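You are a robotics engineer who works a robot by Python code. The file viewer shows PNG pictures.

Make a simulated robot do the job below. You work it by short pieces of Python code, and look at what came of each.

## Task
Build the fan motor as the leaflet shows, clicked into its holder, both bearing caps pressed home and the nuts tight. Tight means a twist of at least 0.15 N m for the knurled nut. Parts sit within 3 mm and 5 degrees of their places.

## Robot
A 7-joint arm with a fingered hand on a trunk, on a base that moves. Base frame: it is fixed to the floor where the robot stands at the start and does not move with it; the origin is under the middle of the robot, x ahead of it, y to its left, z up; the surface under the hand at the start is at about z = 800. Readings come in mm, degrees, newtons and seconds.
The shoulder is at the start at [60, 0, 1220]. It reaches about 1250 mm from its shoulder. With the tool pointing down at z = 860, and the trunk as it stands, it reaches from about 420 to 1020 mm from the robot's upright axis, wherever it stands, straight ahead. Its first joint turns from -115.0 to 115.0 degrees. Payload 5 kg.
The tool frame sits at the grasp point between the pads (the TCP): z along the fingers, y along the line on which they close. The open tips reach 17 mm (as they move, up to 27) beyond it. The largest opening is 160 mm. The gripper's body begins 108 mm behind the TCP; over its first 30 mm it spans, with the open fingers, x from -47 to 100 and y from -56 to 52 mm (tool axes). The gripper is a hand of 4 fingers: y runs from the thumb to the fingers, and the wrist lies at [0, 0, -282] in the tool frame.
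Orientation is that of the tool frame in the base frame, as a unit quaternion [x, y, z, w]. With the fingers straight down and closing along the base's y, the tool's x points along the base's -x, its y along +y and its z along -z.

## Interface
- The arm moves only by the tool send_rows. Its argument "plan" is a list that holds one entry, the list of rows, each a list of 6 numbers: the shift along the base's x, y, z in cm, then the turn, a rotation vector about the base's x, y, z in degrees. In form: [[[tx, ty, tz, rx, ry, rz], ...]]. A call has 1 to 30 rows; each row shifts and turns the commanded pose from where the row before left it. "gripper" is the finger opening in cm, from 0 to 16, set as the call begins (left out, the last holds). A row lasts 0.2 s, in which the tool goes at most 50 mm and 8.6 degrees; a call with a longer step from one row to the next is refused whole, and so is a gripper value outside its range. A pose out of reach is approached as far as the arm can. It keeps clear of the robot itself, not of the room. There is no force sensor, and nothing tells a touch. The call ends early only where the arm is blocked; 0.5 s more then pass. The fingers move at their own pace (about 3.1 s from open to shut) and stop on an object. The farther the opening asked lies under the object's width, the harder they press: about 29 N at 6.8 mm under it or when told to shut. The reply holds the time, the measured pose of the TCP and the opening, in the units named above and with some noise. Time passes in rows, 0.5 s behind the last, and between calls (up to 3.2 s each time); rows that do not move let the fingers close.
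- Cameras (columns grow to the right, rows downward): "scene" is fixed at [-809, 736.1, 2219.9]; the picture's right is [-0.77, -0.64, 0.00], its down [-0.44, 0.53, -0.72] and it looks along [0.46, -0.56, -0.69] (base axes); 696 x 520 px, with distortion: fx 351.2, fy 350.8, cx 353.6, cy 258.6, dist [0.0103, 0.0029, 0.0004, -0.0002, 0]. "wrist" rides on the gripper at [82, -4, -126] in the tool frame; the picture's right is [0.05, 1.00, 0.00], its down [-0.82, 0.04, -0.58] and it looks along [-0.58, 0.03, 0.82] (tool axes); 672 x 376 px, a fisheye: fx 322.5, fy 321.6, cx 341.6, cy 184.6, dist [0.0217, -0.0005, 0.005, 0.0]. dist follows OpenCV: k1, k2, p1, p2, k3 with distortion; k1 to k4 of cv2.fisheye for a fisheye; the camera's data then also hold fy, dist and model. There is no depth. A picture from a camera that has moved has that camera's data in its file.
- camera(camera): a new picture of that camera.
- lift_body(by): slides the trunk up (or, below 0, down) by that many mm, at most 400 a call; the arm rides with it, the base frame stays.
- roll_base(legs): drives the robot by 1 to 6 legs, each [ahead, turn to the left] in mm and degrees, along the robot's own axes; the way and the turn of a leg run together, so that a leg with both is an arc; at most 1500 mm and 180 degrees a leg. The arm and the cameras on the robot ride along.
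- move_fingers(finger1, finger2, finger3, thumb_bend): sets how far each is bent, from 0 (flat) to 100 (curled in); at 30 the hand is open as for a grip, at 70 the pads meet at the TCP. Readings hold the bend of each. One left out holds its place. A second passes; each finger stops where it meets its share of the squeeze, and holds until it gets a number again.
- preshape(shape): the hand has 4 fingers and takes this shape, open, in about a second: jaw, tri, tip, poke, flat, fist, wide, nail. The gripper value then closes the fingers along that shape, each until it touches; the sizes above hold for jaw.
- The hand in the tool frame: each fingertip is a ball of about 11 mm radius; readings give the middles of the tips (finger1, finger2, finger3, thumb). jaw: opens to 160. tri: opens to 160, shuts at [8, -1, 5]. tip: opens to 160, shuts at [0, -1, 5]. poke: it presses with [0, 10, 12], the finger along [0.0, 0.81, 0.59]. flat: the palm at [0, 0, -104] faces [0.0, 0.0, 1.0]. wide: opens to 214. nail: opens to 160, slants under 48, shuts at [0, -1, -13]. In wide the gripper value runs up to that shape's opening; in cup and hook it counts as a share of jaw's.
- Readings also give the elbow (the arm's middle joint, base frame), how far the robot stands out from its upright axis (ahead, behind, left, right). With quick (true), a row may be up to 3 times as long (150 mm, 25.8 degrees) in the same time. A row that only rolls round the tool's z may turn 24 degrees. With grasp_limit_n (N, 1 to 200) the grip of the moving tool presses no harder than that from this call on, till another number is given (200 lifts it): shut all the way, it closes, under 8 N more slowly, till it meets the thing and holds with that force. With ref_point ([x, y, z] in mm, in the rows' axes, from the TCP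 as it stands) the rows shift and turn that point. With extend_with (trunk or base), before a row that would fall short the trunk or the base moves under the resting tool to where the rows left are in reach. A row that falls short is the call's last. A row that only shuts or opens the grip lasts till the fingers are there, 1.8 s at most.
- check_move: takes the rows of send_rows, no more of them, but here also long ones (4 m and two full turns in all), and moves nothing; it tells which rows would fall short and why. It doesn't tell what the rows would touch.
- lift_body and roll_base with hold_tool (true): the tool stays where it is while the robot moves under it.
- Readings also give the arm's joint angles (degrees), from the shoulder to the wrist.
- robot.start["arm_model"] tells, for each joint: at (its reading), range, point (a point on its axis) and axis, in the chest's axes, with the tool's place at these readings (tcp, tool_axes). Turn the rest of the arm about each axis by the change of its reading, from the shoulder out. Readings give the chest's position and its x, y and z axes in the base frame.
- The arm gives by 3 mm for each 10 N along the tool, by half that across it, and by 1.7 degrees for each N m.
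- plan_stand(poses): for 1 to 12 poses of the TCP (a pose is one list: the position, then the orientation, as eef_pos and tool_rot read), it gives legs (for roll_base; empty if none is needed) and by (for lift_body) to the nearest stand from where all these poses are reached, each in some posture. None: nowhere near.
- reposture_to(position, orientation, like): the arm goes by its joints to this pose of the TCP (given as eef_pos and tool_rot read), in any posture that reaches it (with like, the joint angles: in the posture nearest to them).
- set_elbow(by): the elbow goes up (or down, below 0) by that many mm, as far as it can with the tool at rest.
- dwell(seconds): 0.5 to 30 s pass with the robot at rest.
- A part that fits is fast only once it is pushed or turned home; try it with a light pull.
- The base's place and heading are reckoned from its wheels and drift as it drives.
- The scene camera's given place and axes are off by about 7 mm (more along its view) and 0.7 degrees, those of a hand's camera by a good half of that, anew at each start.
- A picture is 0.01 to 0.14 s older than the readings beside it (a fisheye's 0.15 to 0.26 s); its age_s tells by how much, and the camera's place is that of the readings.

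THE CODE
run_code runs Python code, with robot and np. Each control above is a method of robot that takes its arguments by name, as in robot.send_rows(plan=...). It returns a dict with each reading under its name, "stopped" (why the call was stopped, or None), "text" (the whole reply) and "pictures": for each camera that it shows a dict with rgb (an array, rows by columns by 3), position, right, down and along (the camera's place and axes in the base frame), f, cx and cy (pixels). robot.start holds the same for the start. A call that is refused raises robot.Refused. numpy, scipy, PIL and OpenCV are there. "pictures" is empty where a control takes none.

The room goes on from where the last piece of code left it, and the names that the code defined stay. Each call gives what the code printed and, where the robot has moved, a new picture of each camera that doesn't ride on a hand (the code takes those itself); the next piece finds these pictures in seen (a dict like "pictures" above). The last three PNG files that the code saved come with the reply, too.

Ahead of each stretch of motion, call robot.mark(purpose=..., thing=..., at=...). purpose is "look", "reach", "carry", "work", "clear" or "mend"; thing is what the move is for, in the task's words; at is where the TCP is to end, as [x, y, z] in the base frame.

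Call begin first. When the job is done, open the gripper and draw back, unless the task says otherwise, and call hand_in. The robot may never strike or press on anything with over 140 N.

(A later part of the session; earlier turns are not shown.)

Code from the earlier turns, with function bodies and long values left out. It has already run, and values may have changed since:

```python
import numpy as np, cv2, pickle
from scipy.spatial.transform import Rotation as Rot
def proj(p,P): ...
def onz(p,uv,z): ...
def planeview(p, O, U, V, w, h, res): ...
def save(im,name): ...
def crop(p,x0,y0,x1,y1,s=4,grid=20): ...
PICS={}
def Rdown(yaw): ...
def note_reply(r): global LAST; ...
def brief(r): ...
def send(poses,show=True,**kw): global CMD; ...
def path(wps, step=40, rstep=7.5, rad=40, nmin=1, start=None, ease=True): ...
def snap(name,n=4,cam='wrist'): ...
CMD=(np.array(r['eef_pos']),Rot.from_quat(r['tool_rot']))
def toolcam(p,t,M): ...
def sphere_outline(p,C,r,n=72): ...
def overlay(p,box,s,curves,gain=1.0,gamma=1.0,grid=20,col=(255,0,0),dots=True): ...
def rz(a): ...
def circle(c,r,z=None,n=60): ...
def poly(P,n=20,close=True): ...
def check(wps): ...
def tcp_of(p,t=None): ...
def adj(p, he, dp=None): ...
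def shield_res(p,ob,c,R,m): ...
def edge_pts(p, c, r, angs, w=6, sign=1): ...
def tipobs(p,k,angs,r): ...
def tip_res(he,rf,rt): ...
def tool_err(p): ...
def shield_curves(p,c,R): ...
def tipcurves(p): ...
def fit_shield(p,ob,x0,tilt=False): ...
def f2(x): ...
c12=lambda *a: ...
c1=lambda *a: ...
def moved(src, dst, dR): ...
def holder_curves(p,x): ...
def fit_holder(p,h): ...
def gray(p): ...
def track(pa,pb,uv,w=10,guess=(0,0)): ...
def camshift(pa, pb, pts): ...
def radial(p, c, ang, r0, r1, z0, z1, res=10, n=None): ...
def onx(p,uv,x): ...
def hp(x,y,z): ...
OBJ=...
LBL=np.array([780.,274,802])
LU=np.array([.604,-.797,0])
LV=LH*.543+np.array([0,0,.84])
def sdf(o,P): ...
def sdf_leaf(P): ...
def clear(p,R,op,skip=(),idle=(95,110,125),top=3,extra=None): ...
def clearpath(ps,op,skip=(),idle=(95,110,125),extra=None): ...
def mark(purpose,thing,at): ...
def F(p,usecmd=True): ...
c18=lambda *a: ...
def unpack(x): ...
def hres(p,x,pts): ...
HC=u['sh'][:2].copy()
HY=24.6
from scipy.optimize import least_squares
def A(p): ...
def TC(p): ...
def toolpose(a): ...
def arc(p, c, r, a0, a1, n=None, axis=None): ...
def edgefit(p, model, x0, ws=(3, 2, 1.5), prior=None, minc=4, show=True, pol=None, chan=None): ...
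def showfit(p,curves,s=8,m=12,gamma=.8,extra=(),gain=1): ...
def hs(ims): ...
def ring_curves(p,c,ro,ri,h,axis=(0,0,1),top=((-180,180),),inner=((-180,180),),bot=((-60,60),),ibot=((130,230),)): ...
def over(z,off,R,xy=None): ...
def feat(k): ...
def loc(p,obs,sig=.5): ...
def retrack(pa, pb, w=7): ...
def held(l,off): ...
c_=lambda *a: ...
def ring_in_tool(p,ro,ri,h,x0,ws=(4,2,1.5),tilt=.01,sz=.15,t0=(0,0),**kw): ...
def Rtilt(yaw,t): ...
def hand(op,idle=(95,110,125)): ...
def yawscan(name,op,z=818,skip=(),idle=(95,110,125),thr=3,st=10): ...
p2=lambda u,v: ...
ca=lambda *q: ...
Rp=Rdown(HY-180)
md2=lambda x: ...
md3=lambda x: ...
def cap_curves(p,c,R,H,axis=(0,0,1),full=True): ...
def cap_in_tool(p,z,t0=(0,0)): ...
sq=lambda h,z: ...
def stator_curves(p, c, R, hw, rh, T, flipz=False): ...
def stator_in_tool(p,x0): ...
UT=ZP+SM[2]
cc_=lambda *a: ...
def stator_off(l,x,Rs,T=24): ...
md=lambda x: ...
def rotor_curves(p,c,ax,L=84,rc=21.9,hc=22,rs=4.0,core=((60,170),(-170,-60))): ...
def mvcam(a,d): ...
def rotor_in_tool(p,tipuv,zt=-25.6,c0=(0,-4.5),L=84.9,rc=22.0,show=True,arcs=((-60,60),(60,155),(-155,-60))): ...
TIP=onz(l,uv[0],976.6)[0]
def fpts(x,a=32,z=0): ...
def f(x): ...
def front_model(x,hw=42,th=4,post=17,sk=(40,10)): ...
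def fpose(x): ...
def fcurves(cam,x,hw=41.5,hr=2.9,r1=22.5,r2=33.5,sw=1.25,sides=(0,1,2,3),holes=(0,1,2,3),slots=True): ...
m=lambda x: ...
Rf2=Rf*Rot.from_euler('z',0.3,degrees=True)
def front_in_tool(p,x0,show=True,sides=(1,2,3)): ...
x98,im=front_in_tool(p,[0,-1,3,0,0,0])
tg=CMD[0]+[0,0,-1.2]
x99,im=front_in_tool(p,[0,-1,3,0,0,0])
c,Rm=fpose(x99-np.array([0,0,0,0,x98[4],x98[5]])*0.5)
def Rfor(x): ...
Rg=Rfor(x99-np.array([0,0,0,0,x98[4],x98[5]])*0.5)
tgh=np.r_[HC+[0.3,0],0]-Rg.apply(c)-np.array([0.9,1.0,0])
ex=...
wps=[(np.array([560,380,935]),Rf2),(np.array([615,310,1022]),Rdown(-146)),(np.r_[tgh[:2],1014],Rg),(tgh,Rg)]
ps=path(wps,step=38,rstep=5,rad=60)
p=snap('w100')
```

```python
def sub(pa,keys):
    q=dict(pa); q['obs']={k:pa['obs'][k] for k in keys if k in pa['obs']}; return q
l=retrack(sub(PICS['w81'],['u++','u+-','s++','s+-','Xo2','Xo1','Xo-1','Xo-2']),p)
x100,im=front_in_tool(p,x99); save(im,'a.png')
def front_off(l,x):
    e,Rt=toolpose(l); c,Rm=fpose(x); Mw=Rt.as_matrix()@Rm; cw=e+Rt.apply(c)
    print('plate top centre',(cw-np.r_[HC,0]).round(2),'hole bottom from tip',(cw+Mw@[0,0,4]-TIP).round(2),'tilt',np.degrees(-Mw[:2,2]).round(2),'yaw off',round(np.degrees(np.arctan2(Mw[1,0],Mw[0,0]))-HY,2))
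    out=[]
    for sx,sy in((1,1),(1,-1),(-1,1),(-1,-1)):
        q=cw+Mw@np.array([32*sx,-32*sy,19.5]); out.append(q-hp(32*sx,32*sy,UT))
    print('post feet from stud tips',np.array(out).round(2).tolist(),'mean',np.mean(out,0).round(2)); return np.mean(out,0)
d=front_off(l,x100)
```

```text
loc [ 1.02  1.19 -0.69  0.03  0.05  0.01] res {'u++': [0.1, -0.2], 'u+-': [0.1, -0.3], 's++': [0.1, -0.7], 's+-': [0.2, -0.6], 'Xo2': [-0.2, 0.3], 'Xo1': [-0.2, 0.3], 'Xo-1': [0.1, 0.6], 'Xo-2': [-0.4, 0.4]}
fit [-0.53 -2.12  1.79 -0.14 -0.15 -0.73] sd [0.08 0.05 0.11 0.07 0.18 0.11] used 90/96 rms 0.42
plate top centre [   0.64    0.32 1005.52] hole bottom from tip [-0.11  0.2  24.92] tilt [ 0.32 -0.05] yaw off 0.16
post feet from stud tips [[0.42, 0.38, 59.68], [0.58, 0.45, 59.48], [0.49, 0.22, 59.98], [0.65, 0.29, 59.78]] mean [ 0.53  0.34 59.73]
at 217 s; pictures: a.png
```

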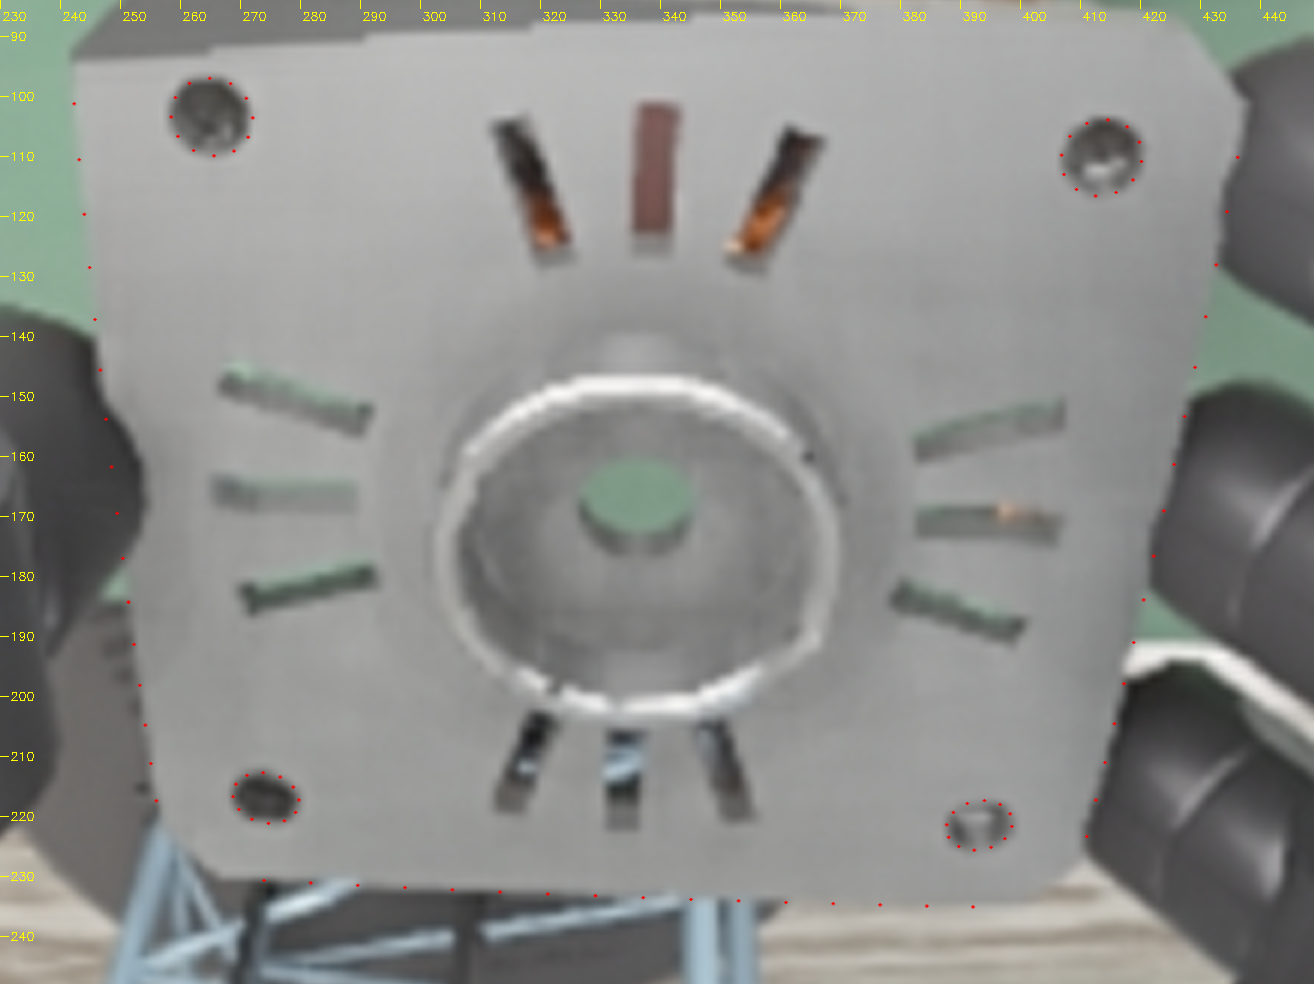

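```python
p_=CMD[0]+[-0.15,-0.15,0]
r=send([(p_+[0,0,-d],Rg) for d in(5,12,18,22,25,28,31,34,34)])
p=snap('w101'); save(crop(p,220,0,460,250,4,10),'a.png')
l=retrack(PICS['w100'],p); x101,im=front_in_tool(p,x100); d=front_off(l,x101)
```

```text
t 219.3 pos [714.6, 193.0, 972.4] err [ 0.7  2.  -1.6] rerr [ 0.07 -0.    0.18] grip 78.4 stop None q [2.8, 32.8, -32.8, 122.4, 33.3, 33.2, 46.4]
loc [-0.2  -0.21  1.39 -0.02 -0.14 -0.04] res {'s++': [0.3, -0.8], 's+-': [0.3, -0.7], 'Xo2': [-0.2, 0.3], 'Xo1': [-0.2, -0.1], 'Xo-1': [0.3, 1.0], 'Xo-2': [-0.5, 0.1]}
fit [-0.54 -2.13  1.77 -0.17 -0.29 -0.84] sd [0.08 0.05 0.11 0.08 0.19 0.12] used 91/96 rms 0.34
plate top centre [ -0.36   0.07 973.25] hole bottom from tip [-1.1  -0.07 -7.35] tilt [0.19 0.16] yaw off 0.14
post feet from stud tips [[-0.53, 0.05, 27.3], [-0.38, 0.12, 27.37], [-0.46, -0.09, 27.56], [-0.32, -0.02, 27.63]] mean [-0.42  0.01 27.47]
at 219 s; pictures: scene, a.png
```

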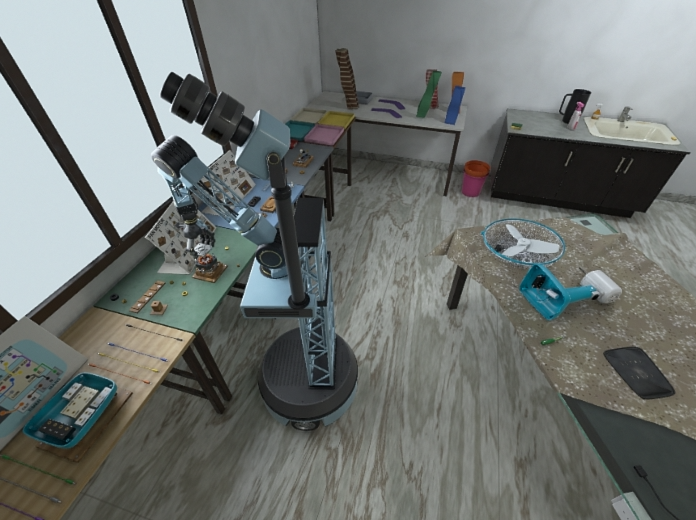

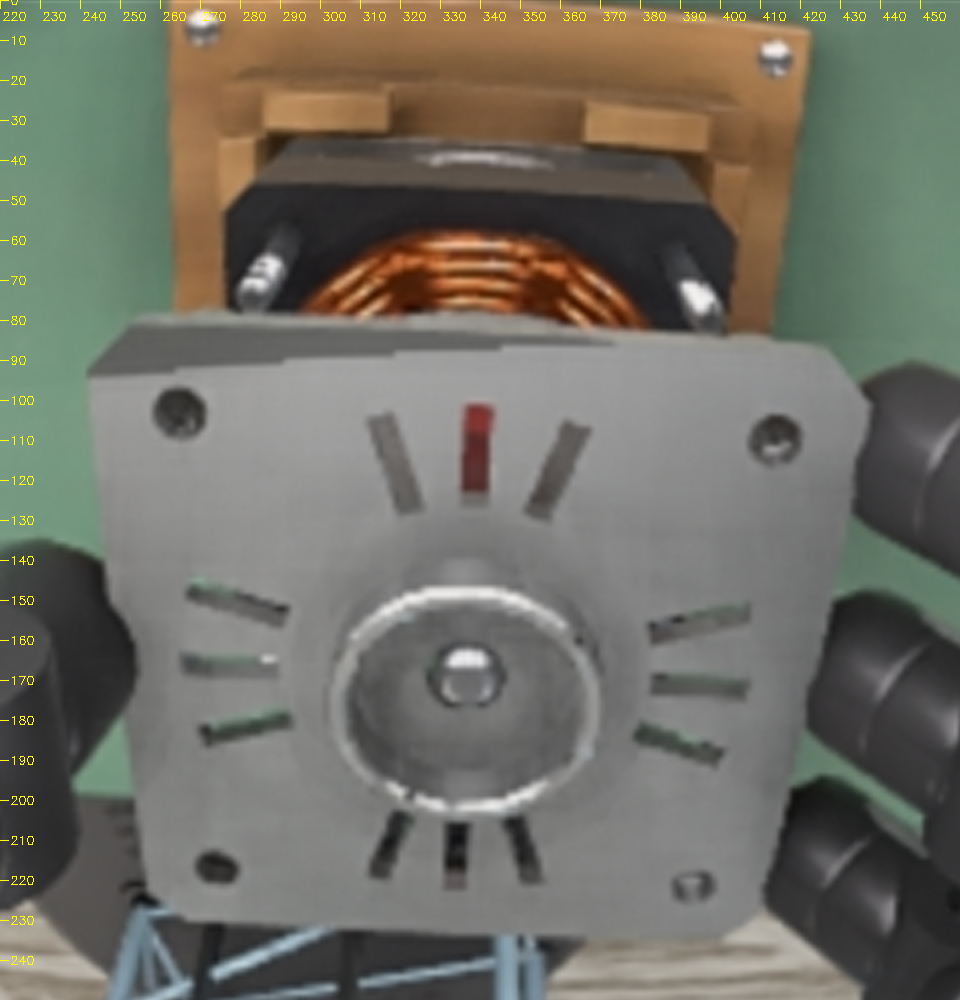

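```python
p_=CMD[0]+[0.2,0,0]
r=send([(p_+[0,0,-d],Rg) for d in(5,12,19,23,23)])
p=snap('w102'); save(crop(p,220,0,460,250,4,10),'a.png')
l=retrack(PICS['w101'],p); x102,im=front_in_tool(p,x100); d=front_off(l,x102)
```

```text
t 220.4 pos [713.9, 191.5, 950.5] err [-0.2  0.5 -0.5] rerr [ 0.07 -0.    0.18] grip 78.4 stop None q [4.7, 34.9, -30.6, 122.5, 35.4, 30.9, 44.5]
loc [ 0.03  0.78  2.78  0.03 -0.15  0.06] res {'s++': [0.2, -1.4], 's+-': [0.3, -0.7], 'Xo2': [-0.1, 0.2], 'Xo1': [-0.3, 0.8], 'Xo-1': [0.5, 0.7], 'Xo-2': [-0.4, -0.3]}
fit [-0.5  -2.11  1.77 -0.15 -0.15 -0.72] sd [0.08 0.05 0.11 0.07 0.17 0.11] used 91/96 rms 0.35
plate top centre [ -0.27   0.45 951.51] hole bottom from tip [ -1.01   0.33 -29.09] tilt [ 0.18 -0.03] yaw off 0.25
post feet from stud tips [[-0.51, 0.53, 5.69], [-0.26, 0.64, 5.58], [-0.4, 0.28, 5.86], [-0.15, 0.39, 5.75]] mean [-0.33  0.46  5.72]
at 220 s; pictures: scene, a.png
```

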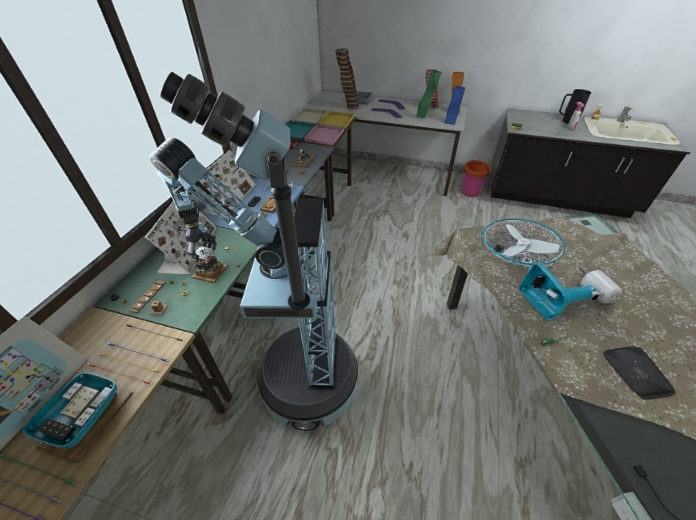

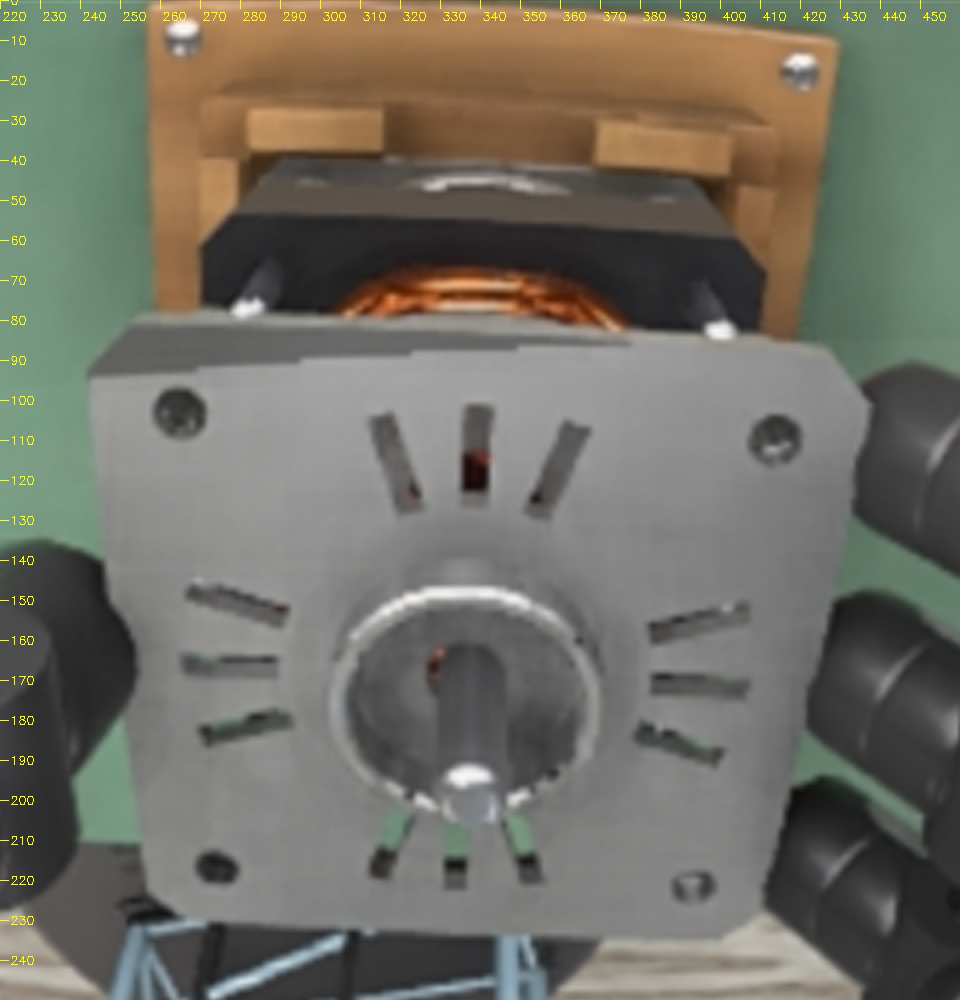

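```python
p_=CMD[0]+[0.25,-0.4,0]
r=send([(p_+[0,0,-d],Rg) for d in(1.5,3.5,5.5,8,11,14,14)])
p=snap('w103'); save(crop(p,220,0,460,250,4,10),'a.png')
l=retrack(PICS['w102'],p); x103,im=front_in_tool(p,x100); d=front_off(l,x103)
```

```text
t 221.8 pos [714.4, 192.6, 937.4] err [0.  2.  0.4] rerr [ 0.07 -0.    0.18] grip 78.4 stop None q [5.8, 36.1, -29.2, 122.6, 36.6, 29.6, 43.5]
loc [ 0.02 -0.47  2.71  0.02 -0.16 -0.01] res {'s++': [0.2, -1.3], 's+-': [0.1, -1.0], 'Xo2': [-0.2, 0.1], 'Xo1': [-0.2, 0.3], 'Xo-1': [0.5, 1.1], 'Xo-2': [-0.3, -0.0]}
fit [-0.47 -2.15  1.67 -0.23 -0.46 -1.04] sd [0.08 0.05 0.1  0.06 0.17 0.11] used 89/96 rms 0.31
plate top centre [ -0.46  -0.68 937.93] hole bottom from tip [ -1.21  -0.83 -42.67] tilt [0.3  0.39] yaw off 0.22
post feet from stud tips [[-0.73, -0.75, -8.23], [-0.5, -0.65, -7.97], [-0.62, -0.98, -7.74], [-0.4, -0.87, -7.48]] mean [-0.56 -0.81 -7.86]
at 222 s; pictures: scene, a.png
```

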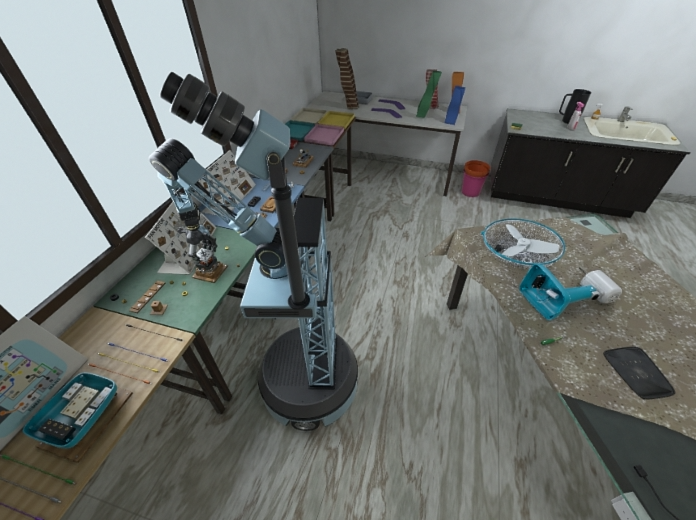

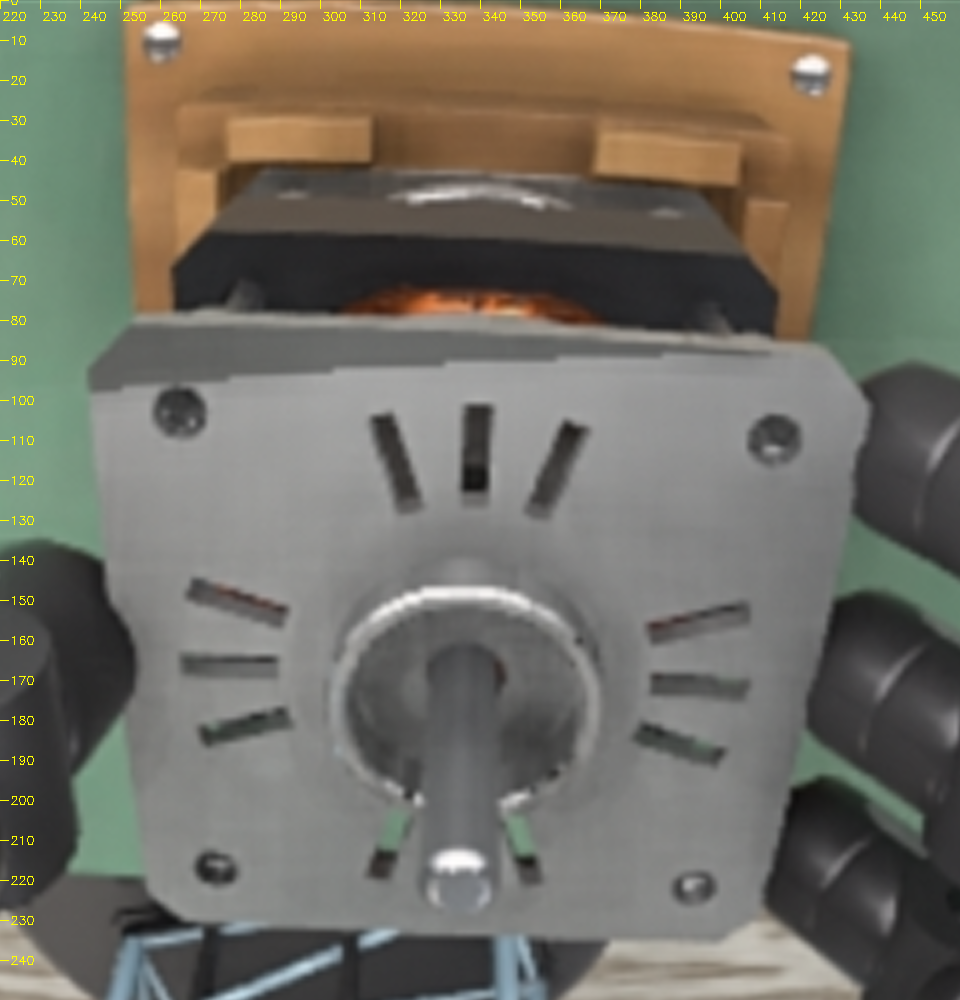

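```python
p_=CMD[0]+[0.1,0.3,0]
r=send([(p_+[0,0,-d],Rg) for d in(3,7,11,15,19,22,24,24)])
p=snap('w104'); save(crop(p,220,0,460,280,4,10),'a.png')
l=retrack(PICS['w103'],p); x104,im=front_in_tool(p,x100); d=front_off(l,x104)
```

```text
t 223.8 pos [713.8, 191.9, 915.0] err [-0.7  1.   2. ] rerr [ 0.07 -0.    0.18] grip 74.4 stop None q [7.9, 38.2, -26.7, 122.5, 38.7, 27.3, 41.6]
loc [-0.39 -0.24 -0.01  0.01 -0.16  0.07] res {'s++': [0.2, -1.4], 's+-': [0.2, -0.7], 'Xo2': [0.0, 0.5], 'Xo1': [-0.3, 0.3], 'Xo-1': [0.4, 0.8], 'Xo-2': [-0.5, -0.3]}
fit [-1.05 -1.93  0.31 -0.01 -0.12  0.08] sd [0.13 0.06 0.14 0.11 0.24 0.19] used 71/96 rms 0.56
plate top centre [ -0.92  -0.99 913.4 ] hole bottom from tip [ -1.61  -1.08 -67.2 ] tilt [-0.63 -0.46] yaw off 0.02
post feet from stud tips [[-0.73, -0.83, -31.88], [-0.71, -0.83, -32.05], [-0.71, -0.85, -32.73], [-0.69, -0.84, -32.9]] mean [ -0.71  -0.84 -32.39]
at 224 s; pictures: scene, a.png
```

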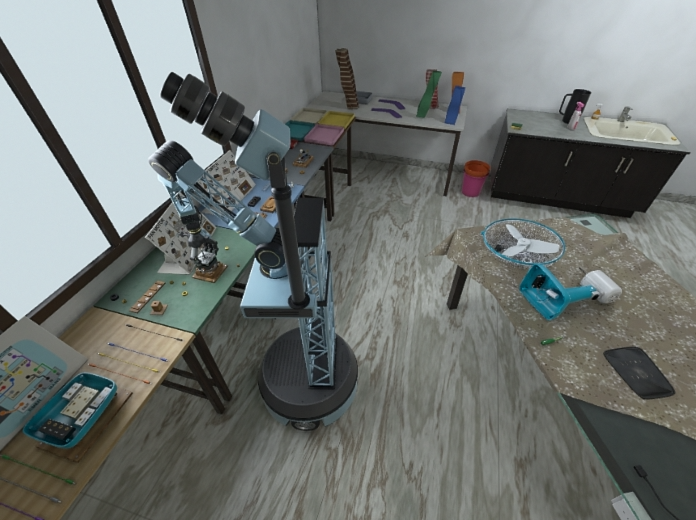

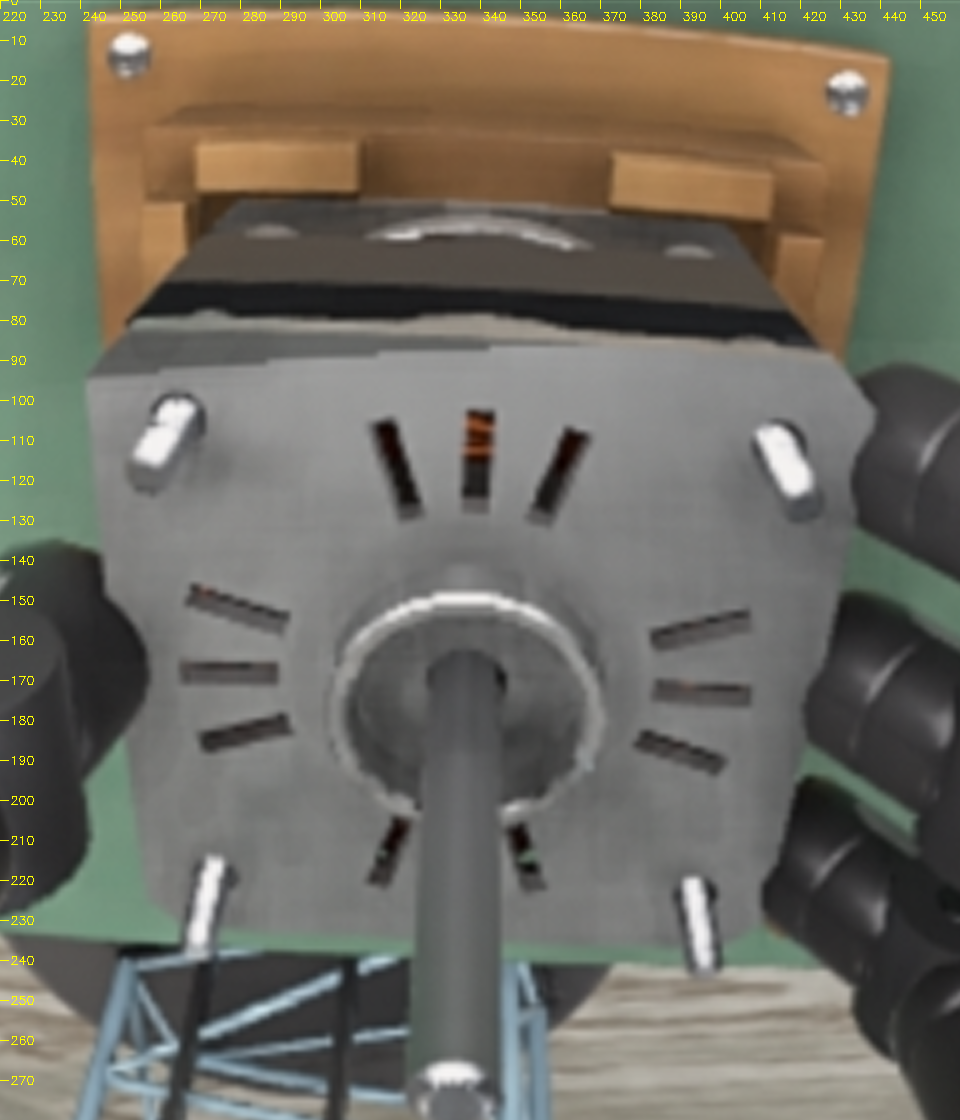

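```python
t=TC(p)
save(hs([crop(p,245,92,280,128,12,5),crop(p,400,98,435,134,12,5),crop(p,255,208,290,244,12,5),crop(p,380,212,415,248,10,5)]),'a.png')
m=lambda x:fcurves(t,x,42.2,3.0,sides=(2,),holes=(),slots=False)
def fslots(x,r1=22.5,r2=33.5):
    c,Rm=fpose(x); return np.array([c+Rm@rz(90*k+d)@np.array([28,0,0]) for k in range(4) for d in(-18,0,18)])
ref=PICS['w103']; q0=proj(TC(ref),fslots(x103)); P=[];U=[]
for i,u in enumerate(q0):
    try:
        v,cc=track(ref,p,u,10,(0,1.5))
        if cc>.9: P.append(i); U.append(v)
    except Exception: pass
so=least_squares(lambda x:np.r_[(proj(t,fslots(x)[P])-np.array(U)).ravel()/.3,(x[3:]-x103[3:])/.7],x103,loss='soft_l1'); print(P,so.x.round(2)); xs=so.x
c,Rm=fpose(xs)
for (sx,sy),uv in(((1,-1),(256.8,119.5)),((1,1),(420.8,126.5)),((-1,-1),(269,238.7)),((-1,1),(396.5,243))):
    b=c+Rm@np.array([32*sx,32*sy,0]); s=least_squares(lambda h:proj(t,b-Rm@[0,0,h[0]])[0]-uv,[13]); print(s.x,s.fun)
```

```text
[0, 1, 2, 3, 4, 5, 9, 10, 11] [-0.1  -1.97 -0.32 -0.23 -0.62 -0.46]
[15.3916331] [-0.87748536 -0.50705832]
[14.40862741] [ 1.47007489 -0.73126437]
[15.2089758] [0.10363411 0.02513584]
[14.34158421] [ 1.04375027 -0.18049384]
at 224 s; pictures: a.png
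```

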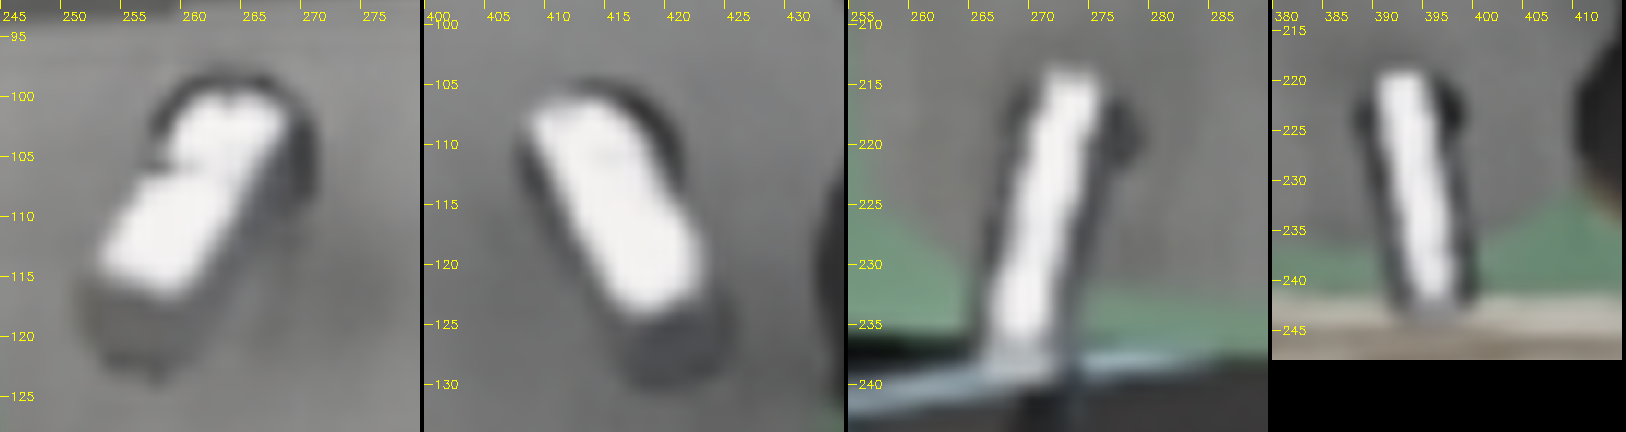

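```python
best=[]
for n,q in PICS.items():
    if n[0]!='w': continue
    try: a=A(q)
    except Exception: continue
    c=LBL+LU*200+LV*90; uv=proj(a,c)[0]; d=np.linalg.norm(a['position']-c)
    if 60<uv[0]<612 and 40<uv[1]<336 and (c-a['position'])@a['along']>0: best.append((round(d),n,uv.round(0)))
print(sorted(best,key=lambda b:b[0])[:6])
a=A(PICS['w2']) if 'w2' in PICS else None
ims=[]
for n in [b[1] for b in sorted(best,key=lambda b:b[0])[:2]]:
    a=A(PICS[n]); ims.append(np.clip(planeview(a,LBL+LV*295,LU,-LV,417,295,3),0,255))
save(ims[0],'a.png'); save(ims[-1],'b.png')
```

```text
[(241, 'w2', array([385.,  81.])), (390, 'w32', array([ 88., 320.])), (493, 'w1', array([368., 281.]))]
at 224 s; pictures: a.png, b.png
```

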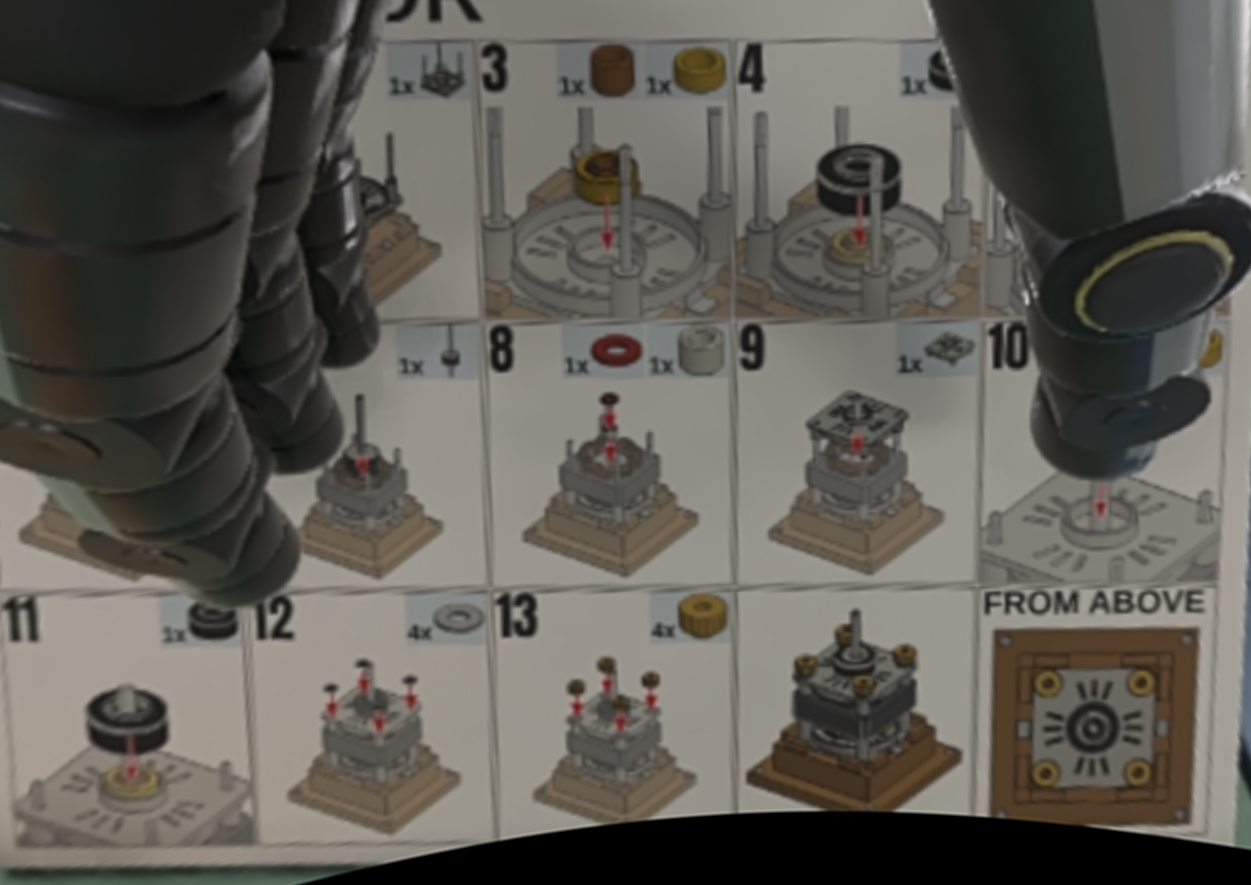

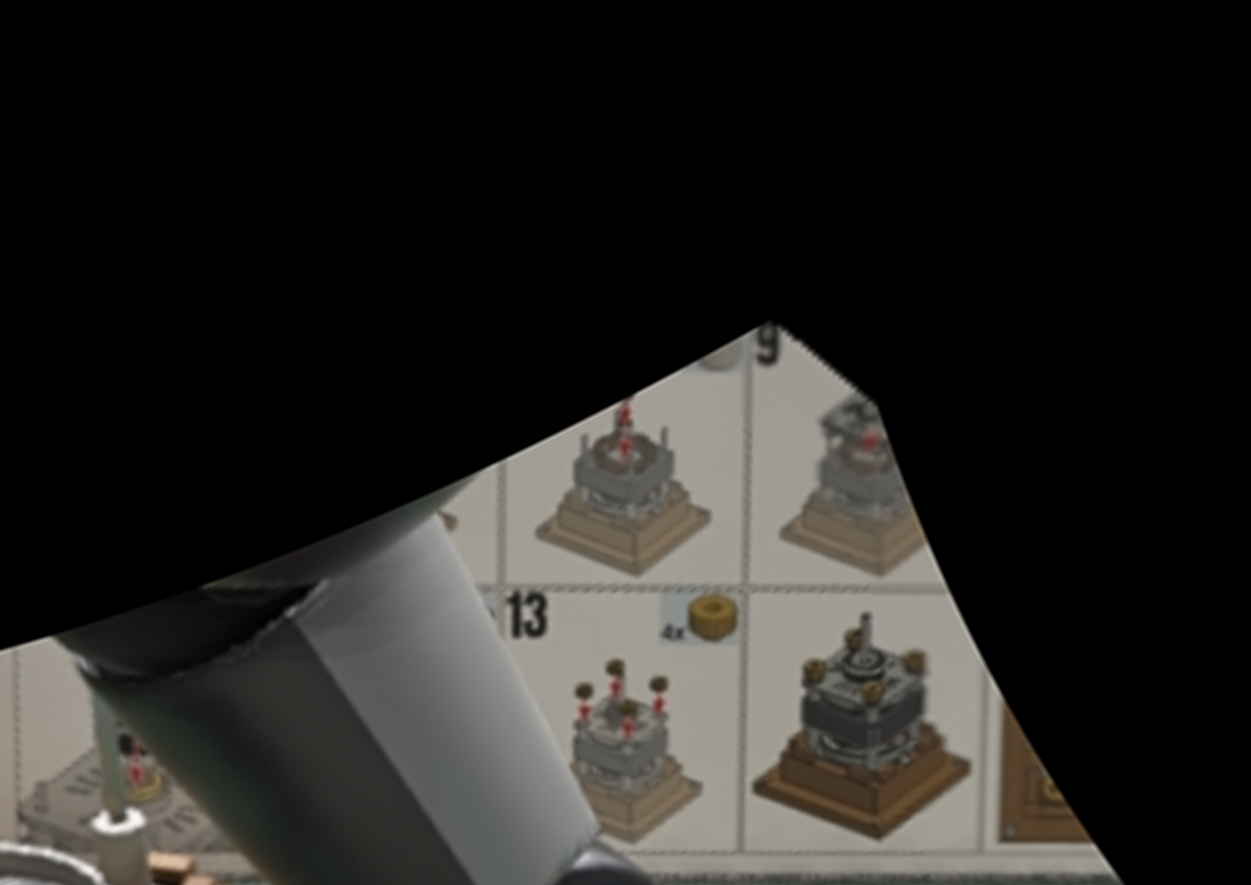

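```python
a=A(PICS['w75']); print(onz(a,(386.5,150),807.5))
def Rlev(psi,t=90):  # camera side psi, hand tilted by t so that the fingers point toward psi and the camera rides on top
    return Rdown(psi-180)*Rot.from_rotvec([0,t,0],degrees=True)
R_=Rlev(66); print(R_.as_matrix().round(2))
for psi in(45,66,85,100):
    print(psi)
    w=[(np.array([713,192,1000]),Rg),(np.array([632,62,850]),Rdown(-114)),(np.array([632,62,803]),Rdown(-114)),(np.array([632,62,880]),Rdown(-114)),(np.array([670,120,1000]),Rlev((psi+66)/2,45)),(np.array([713,194,1000]),Rlev(psi)),(np.array([713,194,950]),Rlev(psi))]
    check(w)
print(robot.start['arm_model'])
```

```text
[[632.08786937  62.79951609 807.5       ]]
[[ 0.    0.91  0.41]
 [ 0.   -0.41  0.91]
 [ 1.    0.   -0.  ]]
45
every row is in reach
fingertips at the last pose, as now bent (base frame): [[749.0, 168.0, 979.0], [750.0, 167.0, 949.0], [750.0, 167.0, 919.0], [678.0, 235.0, 949.0]]
66
every row is in reach
fingertips at the last pose, as now bent (base frame): [[757.0, 182.0, 979.0], [758.0, 182.0, 949.0], [758.0, 182.0, 919.0], [666.0, 220.0, 949.0]]
85
every row is in reach
fingertips at the last pose, as now bent (base frame): [[758.0, 197.0, 979.0], [759.0, 197.0, 949.0], [759.0, 197.0, 919.0], [661.0, 204.0, 949.0]]
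100
every row is in reach
fingertips at the last pose, as now bent (base frame): [[756.0, 209.0, 979.0], [757.0, 209.0, 949.0], [757.0, 209.0, 919.0], [660.0, 190.0, 949.0]]
{'at': [6.0, 25.81, 16.11, 115.1, -10.79, 40.47, -73.19], 'range': [[-112.0, 112.0], [-18.0, 155.0], [-147.0, 147.0], [2.0, 147.0], [-164.0, 164.0], [-115.0, 115.0], [-172.0, 172.0]], 'point': [[59.9, -0.1, -99.9], [59.9, -0.1, 0.1], [124.7, -6.9, 134.9], [314.4, -14.9, 431.4], [439.3, 14.4, 346.8], [634.1, 73.1, 108.5], [634.1, 73.0, 38.5]], 'axis': [[0.0001, 0.0001, -1.0], [0.1046, 0.9945, 0.0001], [0.4329, -0.0456, 0.9003], [-0.1479, 0.9816, 0.1209], [0.6215, 0.1873, -0.7607], [-0.2894, 0.9572, -0.0007], [0.0004, -0.0006, -1.0]], 'slides': [False, False, False, False, False, False, False], 'tcp': [634.2, 72.9, -173.3], 'tool_axes': [[-1.0, -0.0001, -0.0004], [-0.0001, 1.0, -0.0006], [0.0004, -0.0006, -1.0]]}
at 224 s; pictures: scene
```

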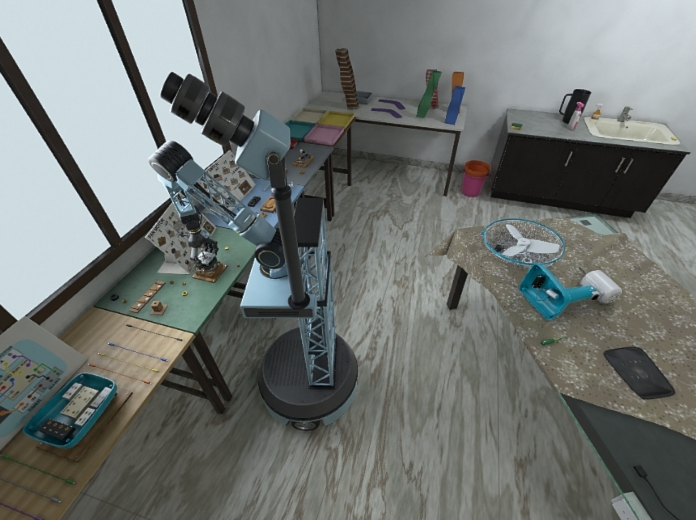

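```python
ZF=911.8
OBJ['fplate']=(HC[0],HC[1],42.2,42.2,24.6,800,ZF); OBJ['fseat']=(HC[0],HC[1],16,800,ZF+7)
p_=CMD[0].copy()
mark('clear','front shield',[p_[0],p_[1],1005])
ps=[(p_+[0,0,1.5],Rg)]*3+path([(np.array([p_[0],p_[1],1005]),Rp)],step=32,start=(p_+[0,0,1.5],Rg))
r=send(ps,gripper=11,grasp_limit_n=200)
r=robot.preshape(shape='nail'); note_reply(r); SHAPE='nail'; brief(r)
p=snap('w105'); save(crop(p,240,0,440,200,5,10),'a.png')
```

```text
t 225.6 pos [714.0, 192.4, 1004.5] err [-0.5  1.5 -0.5] rerr [ 0.41 -0.26 -0.11] grip 110.2 stop None q [0.5, 30.1, -35.6, 121.8, 29.8, 36.5, 49.5]
t 226.5 pos [714.7, 192.7, 1004.6] err [ 0.2  1.8 -0.4] rerr [ 0.38 -0.15 -0.  ] grip 159.0 stop None q [0.4, 30.2, -35.6, 121.7, 29.8, 36.6, 49.6]
at 227 s; pictures: scene, a.png
```

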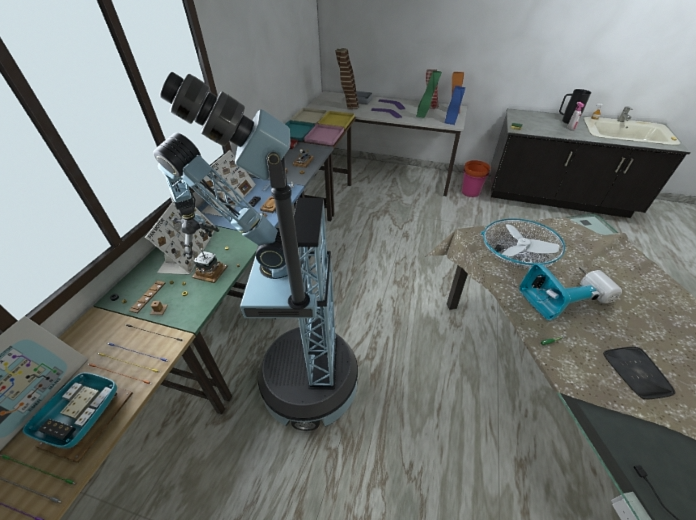

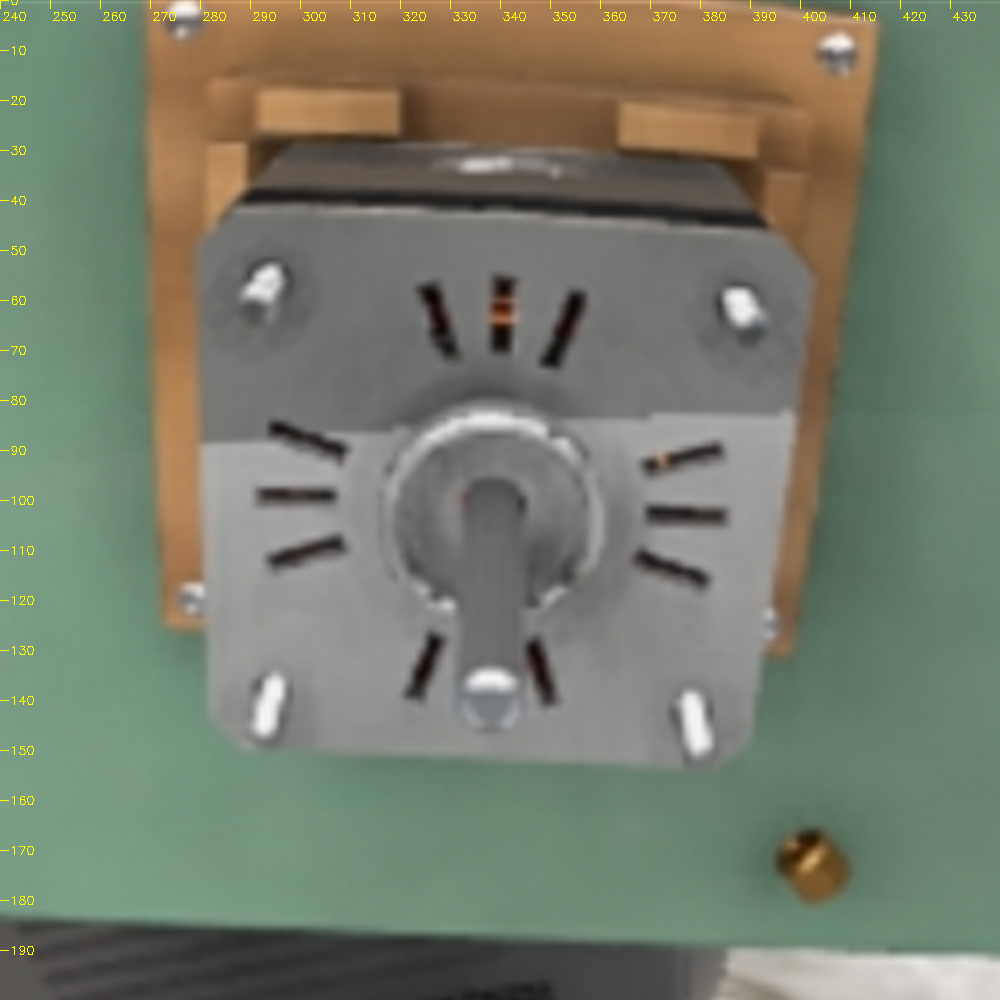

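```python
l=retrack(sub(PICS['w96'],['u-+','u--','s+-','s-+','Xo2','Xo1','Xo-1','Xo-2','u++','u+-']),p)
uv=track(PICS['w96'],p,(338,142),6,(0,0)); print(uv)
TIP=onz(l,(338.1,141.4),976.6)[0]; print('tip',TIP[:2]-HC)
def fw_curves(cam,x,sides=(1,2,3),slots=True):
    c=np.array(x[:3]); Rm=rz(x[3]); W=lambda P:c+np.array(P,float)@Rm.T; L=[]
    for k in sides: L.append(W([rz(90*k)@np.array([42.2,s,0]) for s in np.linspace(-33,33,16)]))
    if slots:
        for k in(0,2):
            for d in(-18,0,18):
                if k==2 and d==0: continue
                for s in(-1.35,1.35): L.append(W([rz(90*k+d)@np.array([rr,s,0]) for rr in np.linspace(25,31.5,4)]))
    return L
xw=edgefit(l,lambda x:fw_curves(l,x),[*HC,ZF,HY],ws=(3,1.5),minc=2); print(xw-[*HC,0,HY])
save(showfit(l,fw_curves(l,xw)+[arc(l,[xw[0],xw[1],xw[2]+7],14.6,-180,180)],8),'a.png')
save(hs([crop(p,388,160,418,190,14,5),crop(PICS['w75'],372,136,402,166,14,5)]),'b.png')
print(onz(l,(402.6,173.3),807.5))
```

```text
loc [-0.15  0.03  0.47 -0.04  0.01  0.03] res {'u-+': [-0.1, 0.0], 'u--': [-0.2, -0.1], 's+-': [0.3, -0.8], 'Xo2': [-0.1, 0.1], 'Xo1': [-0.3, 0.3], 'Xo-1': [0.2, 0.3], 'Xo-2': [0.0, 0.2], 'u++': [0.1, -0.0], 'u+-': [0.1, -0.2]}
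(array([337.9653 , 141.47821], dtype=float32), 0.9285640616159948)
tip [0.63064692 0.02733069]
fit [712.89 193.59 912.71  24.6 ] sd [0.17 0.09 0.28 0.11] used 86/88 rms 0.39
[ -0.30579988  -0.25758207 912.70509812   0.00426072]
[[631.40083021  63.53421259 807.5       ]]
at 227 s; pictures: a.png, b.png
```

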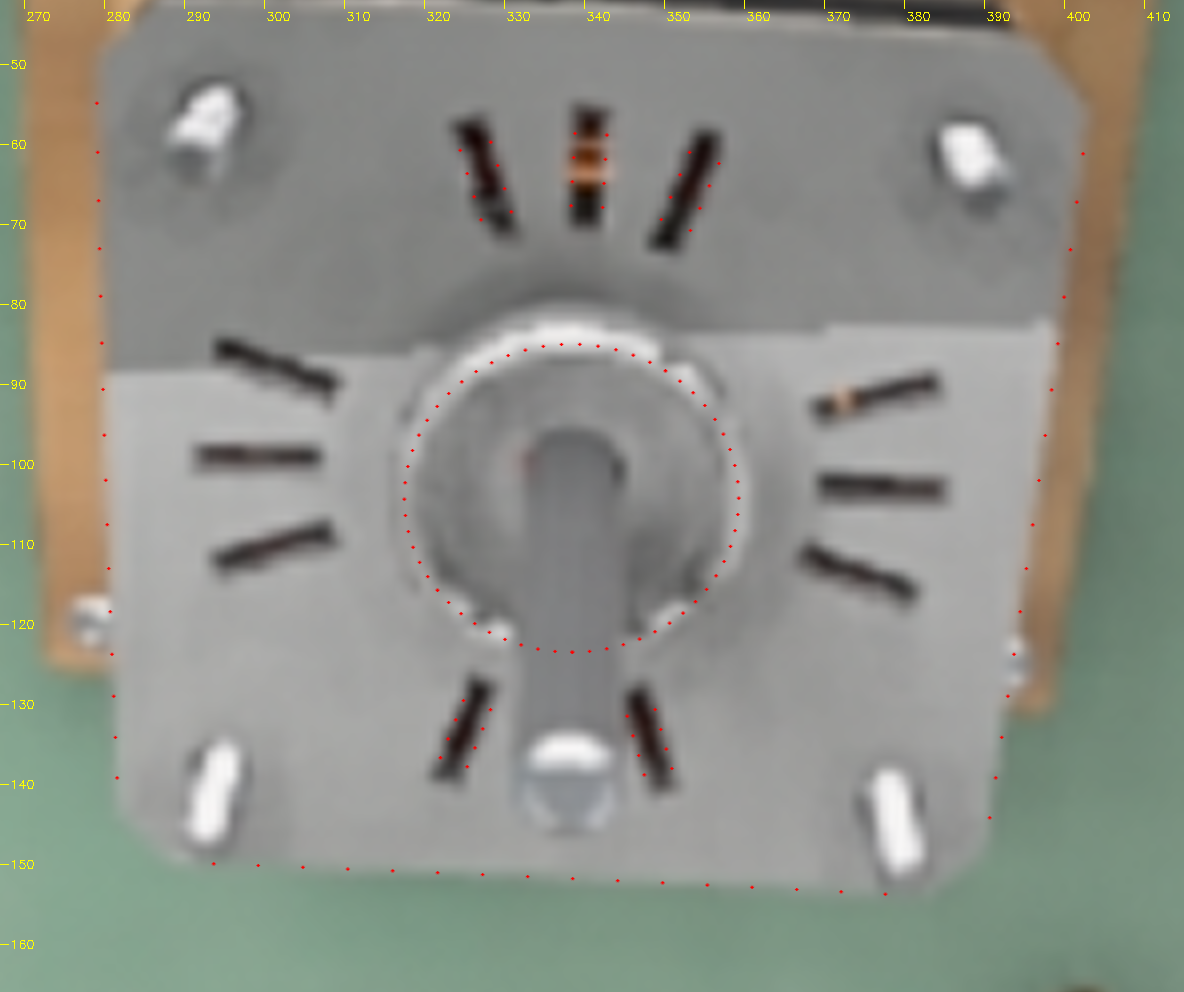

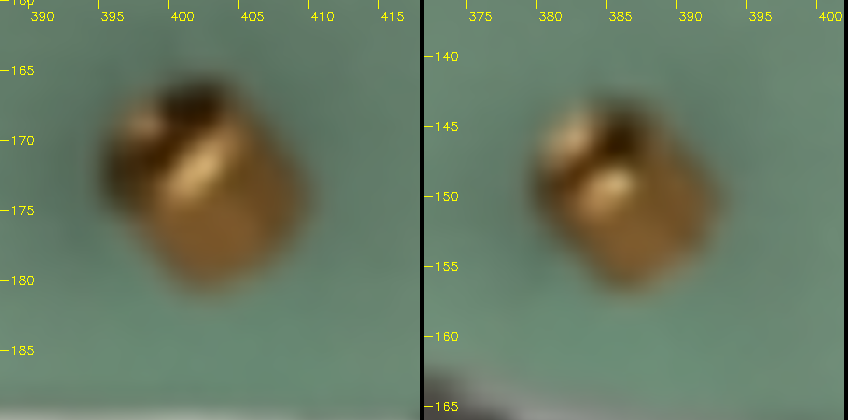

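```python
ZF=912.4; FC=HC+[-0.3,-0.25]
Rb=Rdown(-114); tgb=np.array([631.7,63.2,845])-Rb.apply([0,-1.4,0])-[0.3,1,0]
wps=[(np.array([655,100,1008]),Rdown(-130)),(np.r_[tgb[:2],930],Rb),(tgb,Rb)]
ps=path(wps,step=25,rstep=6,rad=50,nmin=14); print(len(ps))
print([clear(q,R,max(28,160-10.3*i),idle=(125,),top=1)[0] for i,(q,R) in enumerate(ps)])
mark('reach','bronze bush',[tgb[0],tgb[1],803])
r=send(ps+[ps[-1]]*2,gripper=2.6)
p=snap('w106'); save(crop(p,200,0,480,260,4,20),'a.png'); save(crop(p,315,105,365,160,14,5),'b.png')
```

```text
14
[(70.3, 'shaft'), (63.0, 'shaft'), (65.8, 'shaft'), (76.9, 'shaft'), (89.0, 'stud1'), (97.6, 'stud0'), (94.0, 'fplate'), (87.6, 'fplate'), (83.1, 'fplate'), (74.6, 'shaft'), (62.7, 'shaft'), (52.7, 'shaft'), (42.3, 'bushA'), (30.9, 'bushA')]
t 230.2 pos [632.3, 62.0, 844.3] err [-0.4  0.4 -0.7] rerr [0.25 0.03 0.08] grip 25.7 stop None q [38.5, 39.6, -6.5, 133.6, 32.0, 8.2, -10.4]
at 230 s; pictures: scene, a.png, b.png
```

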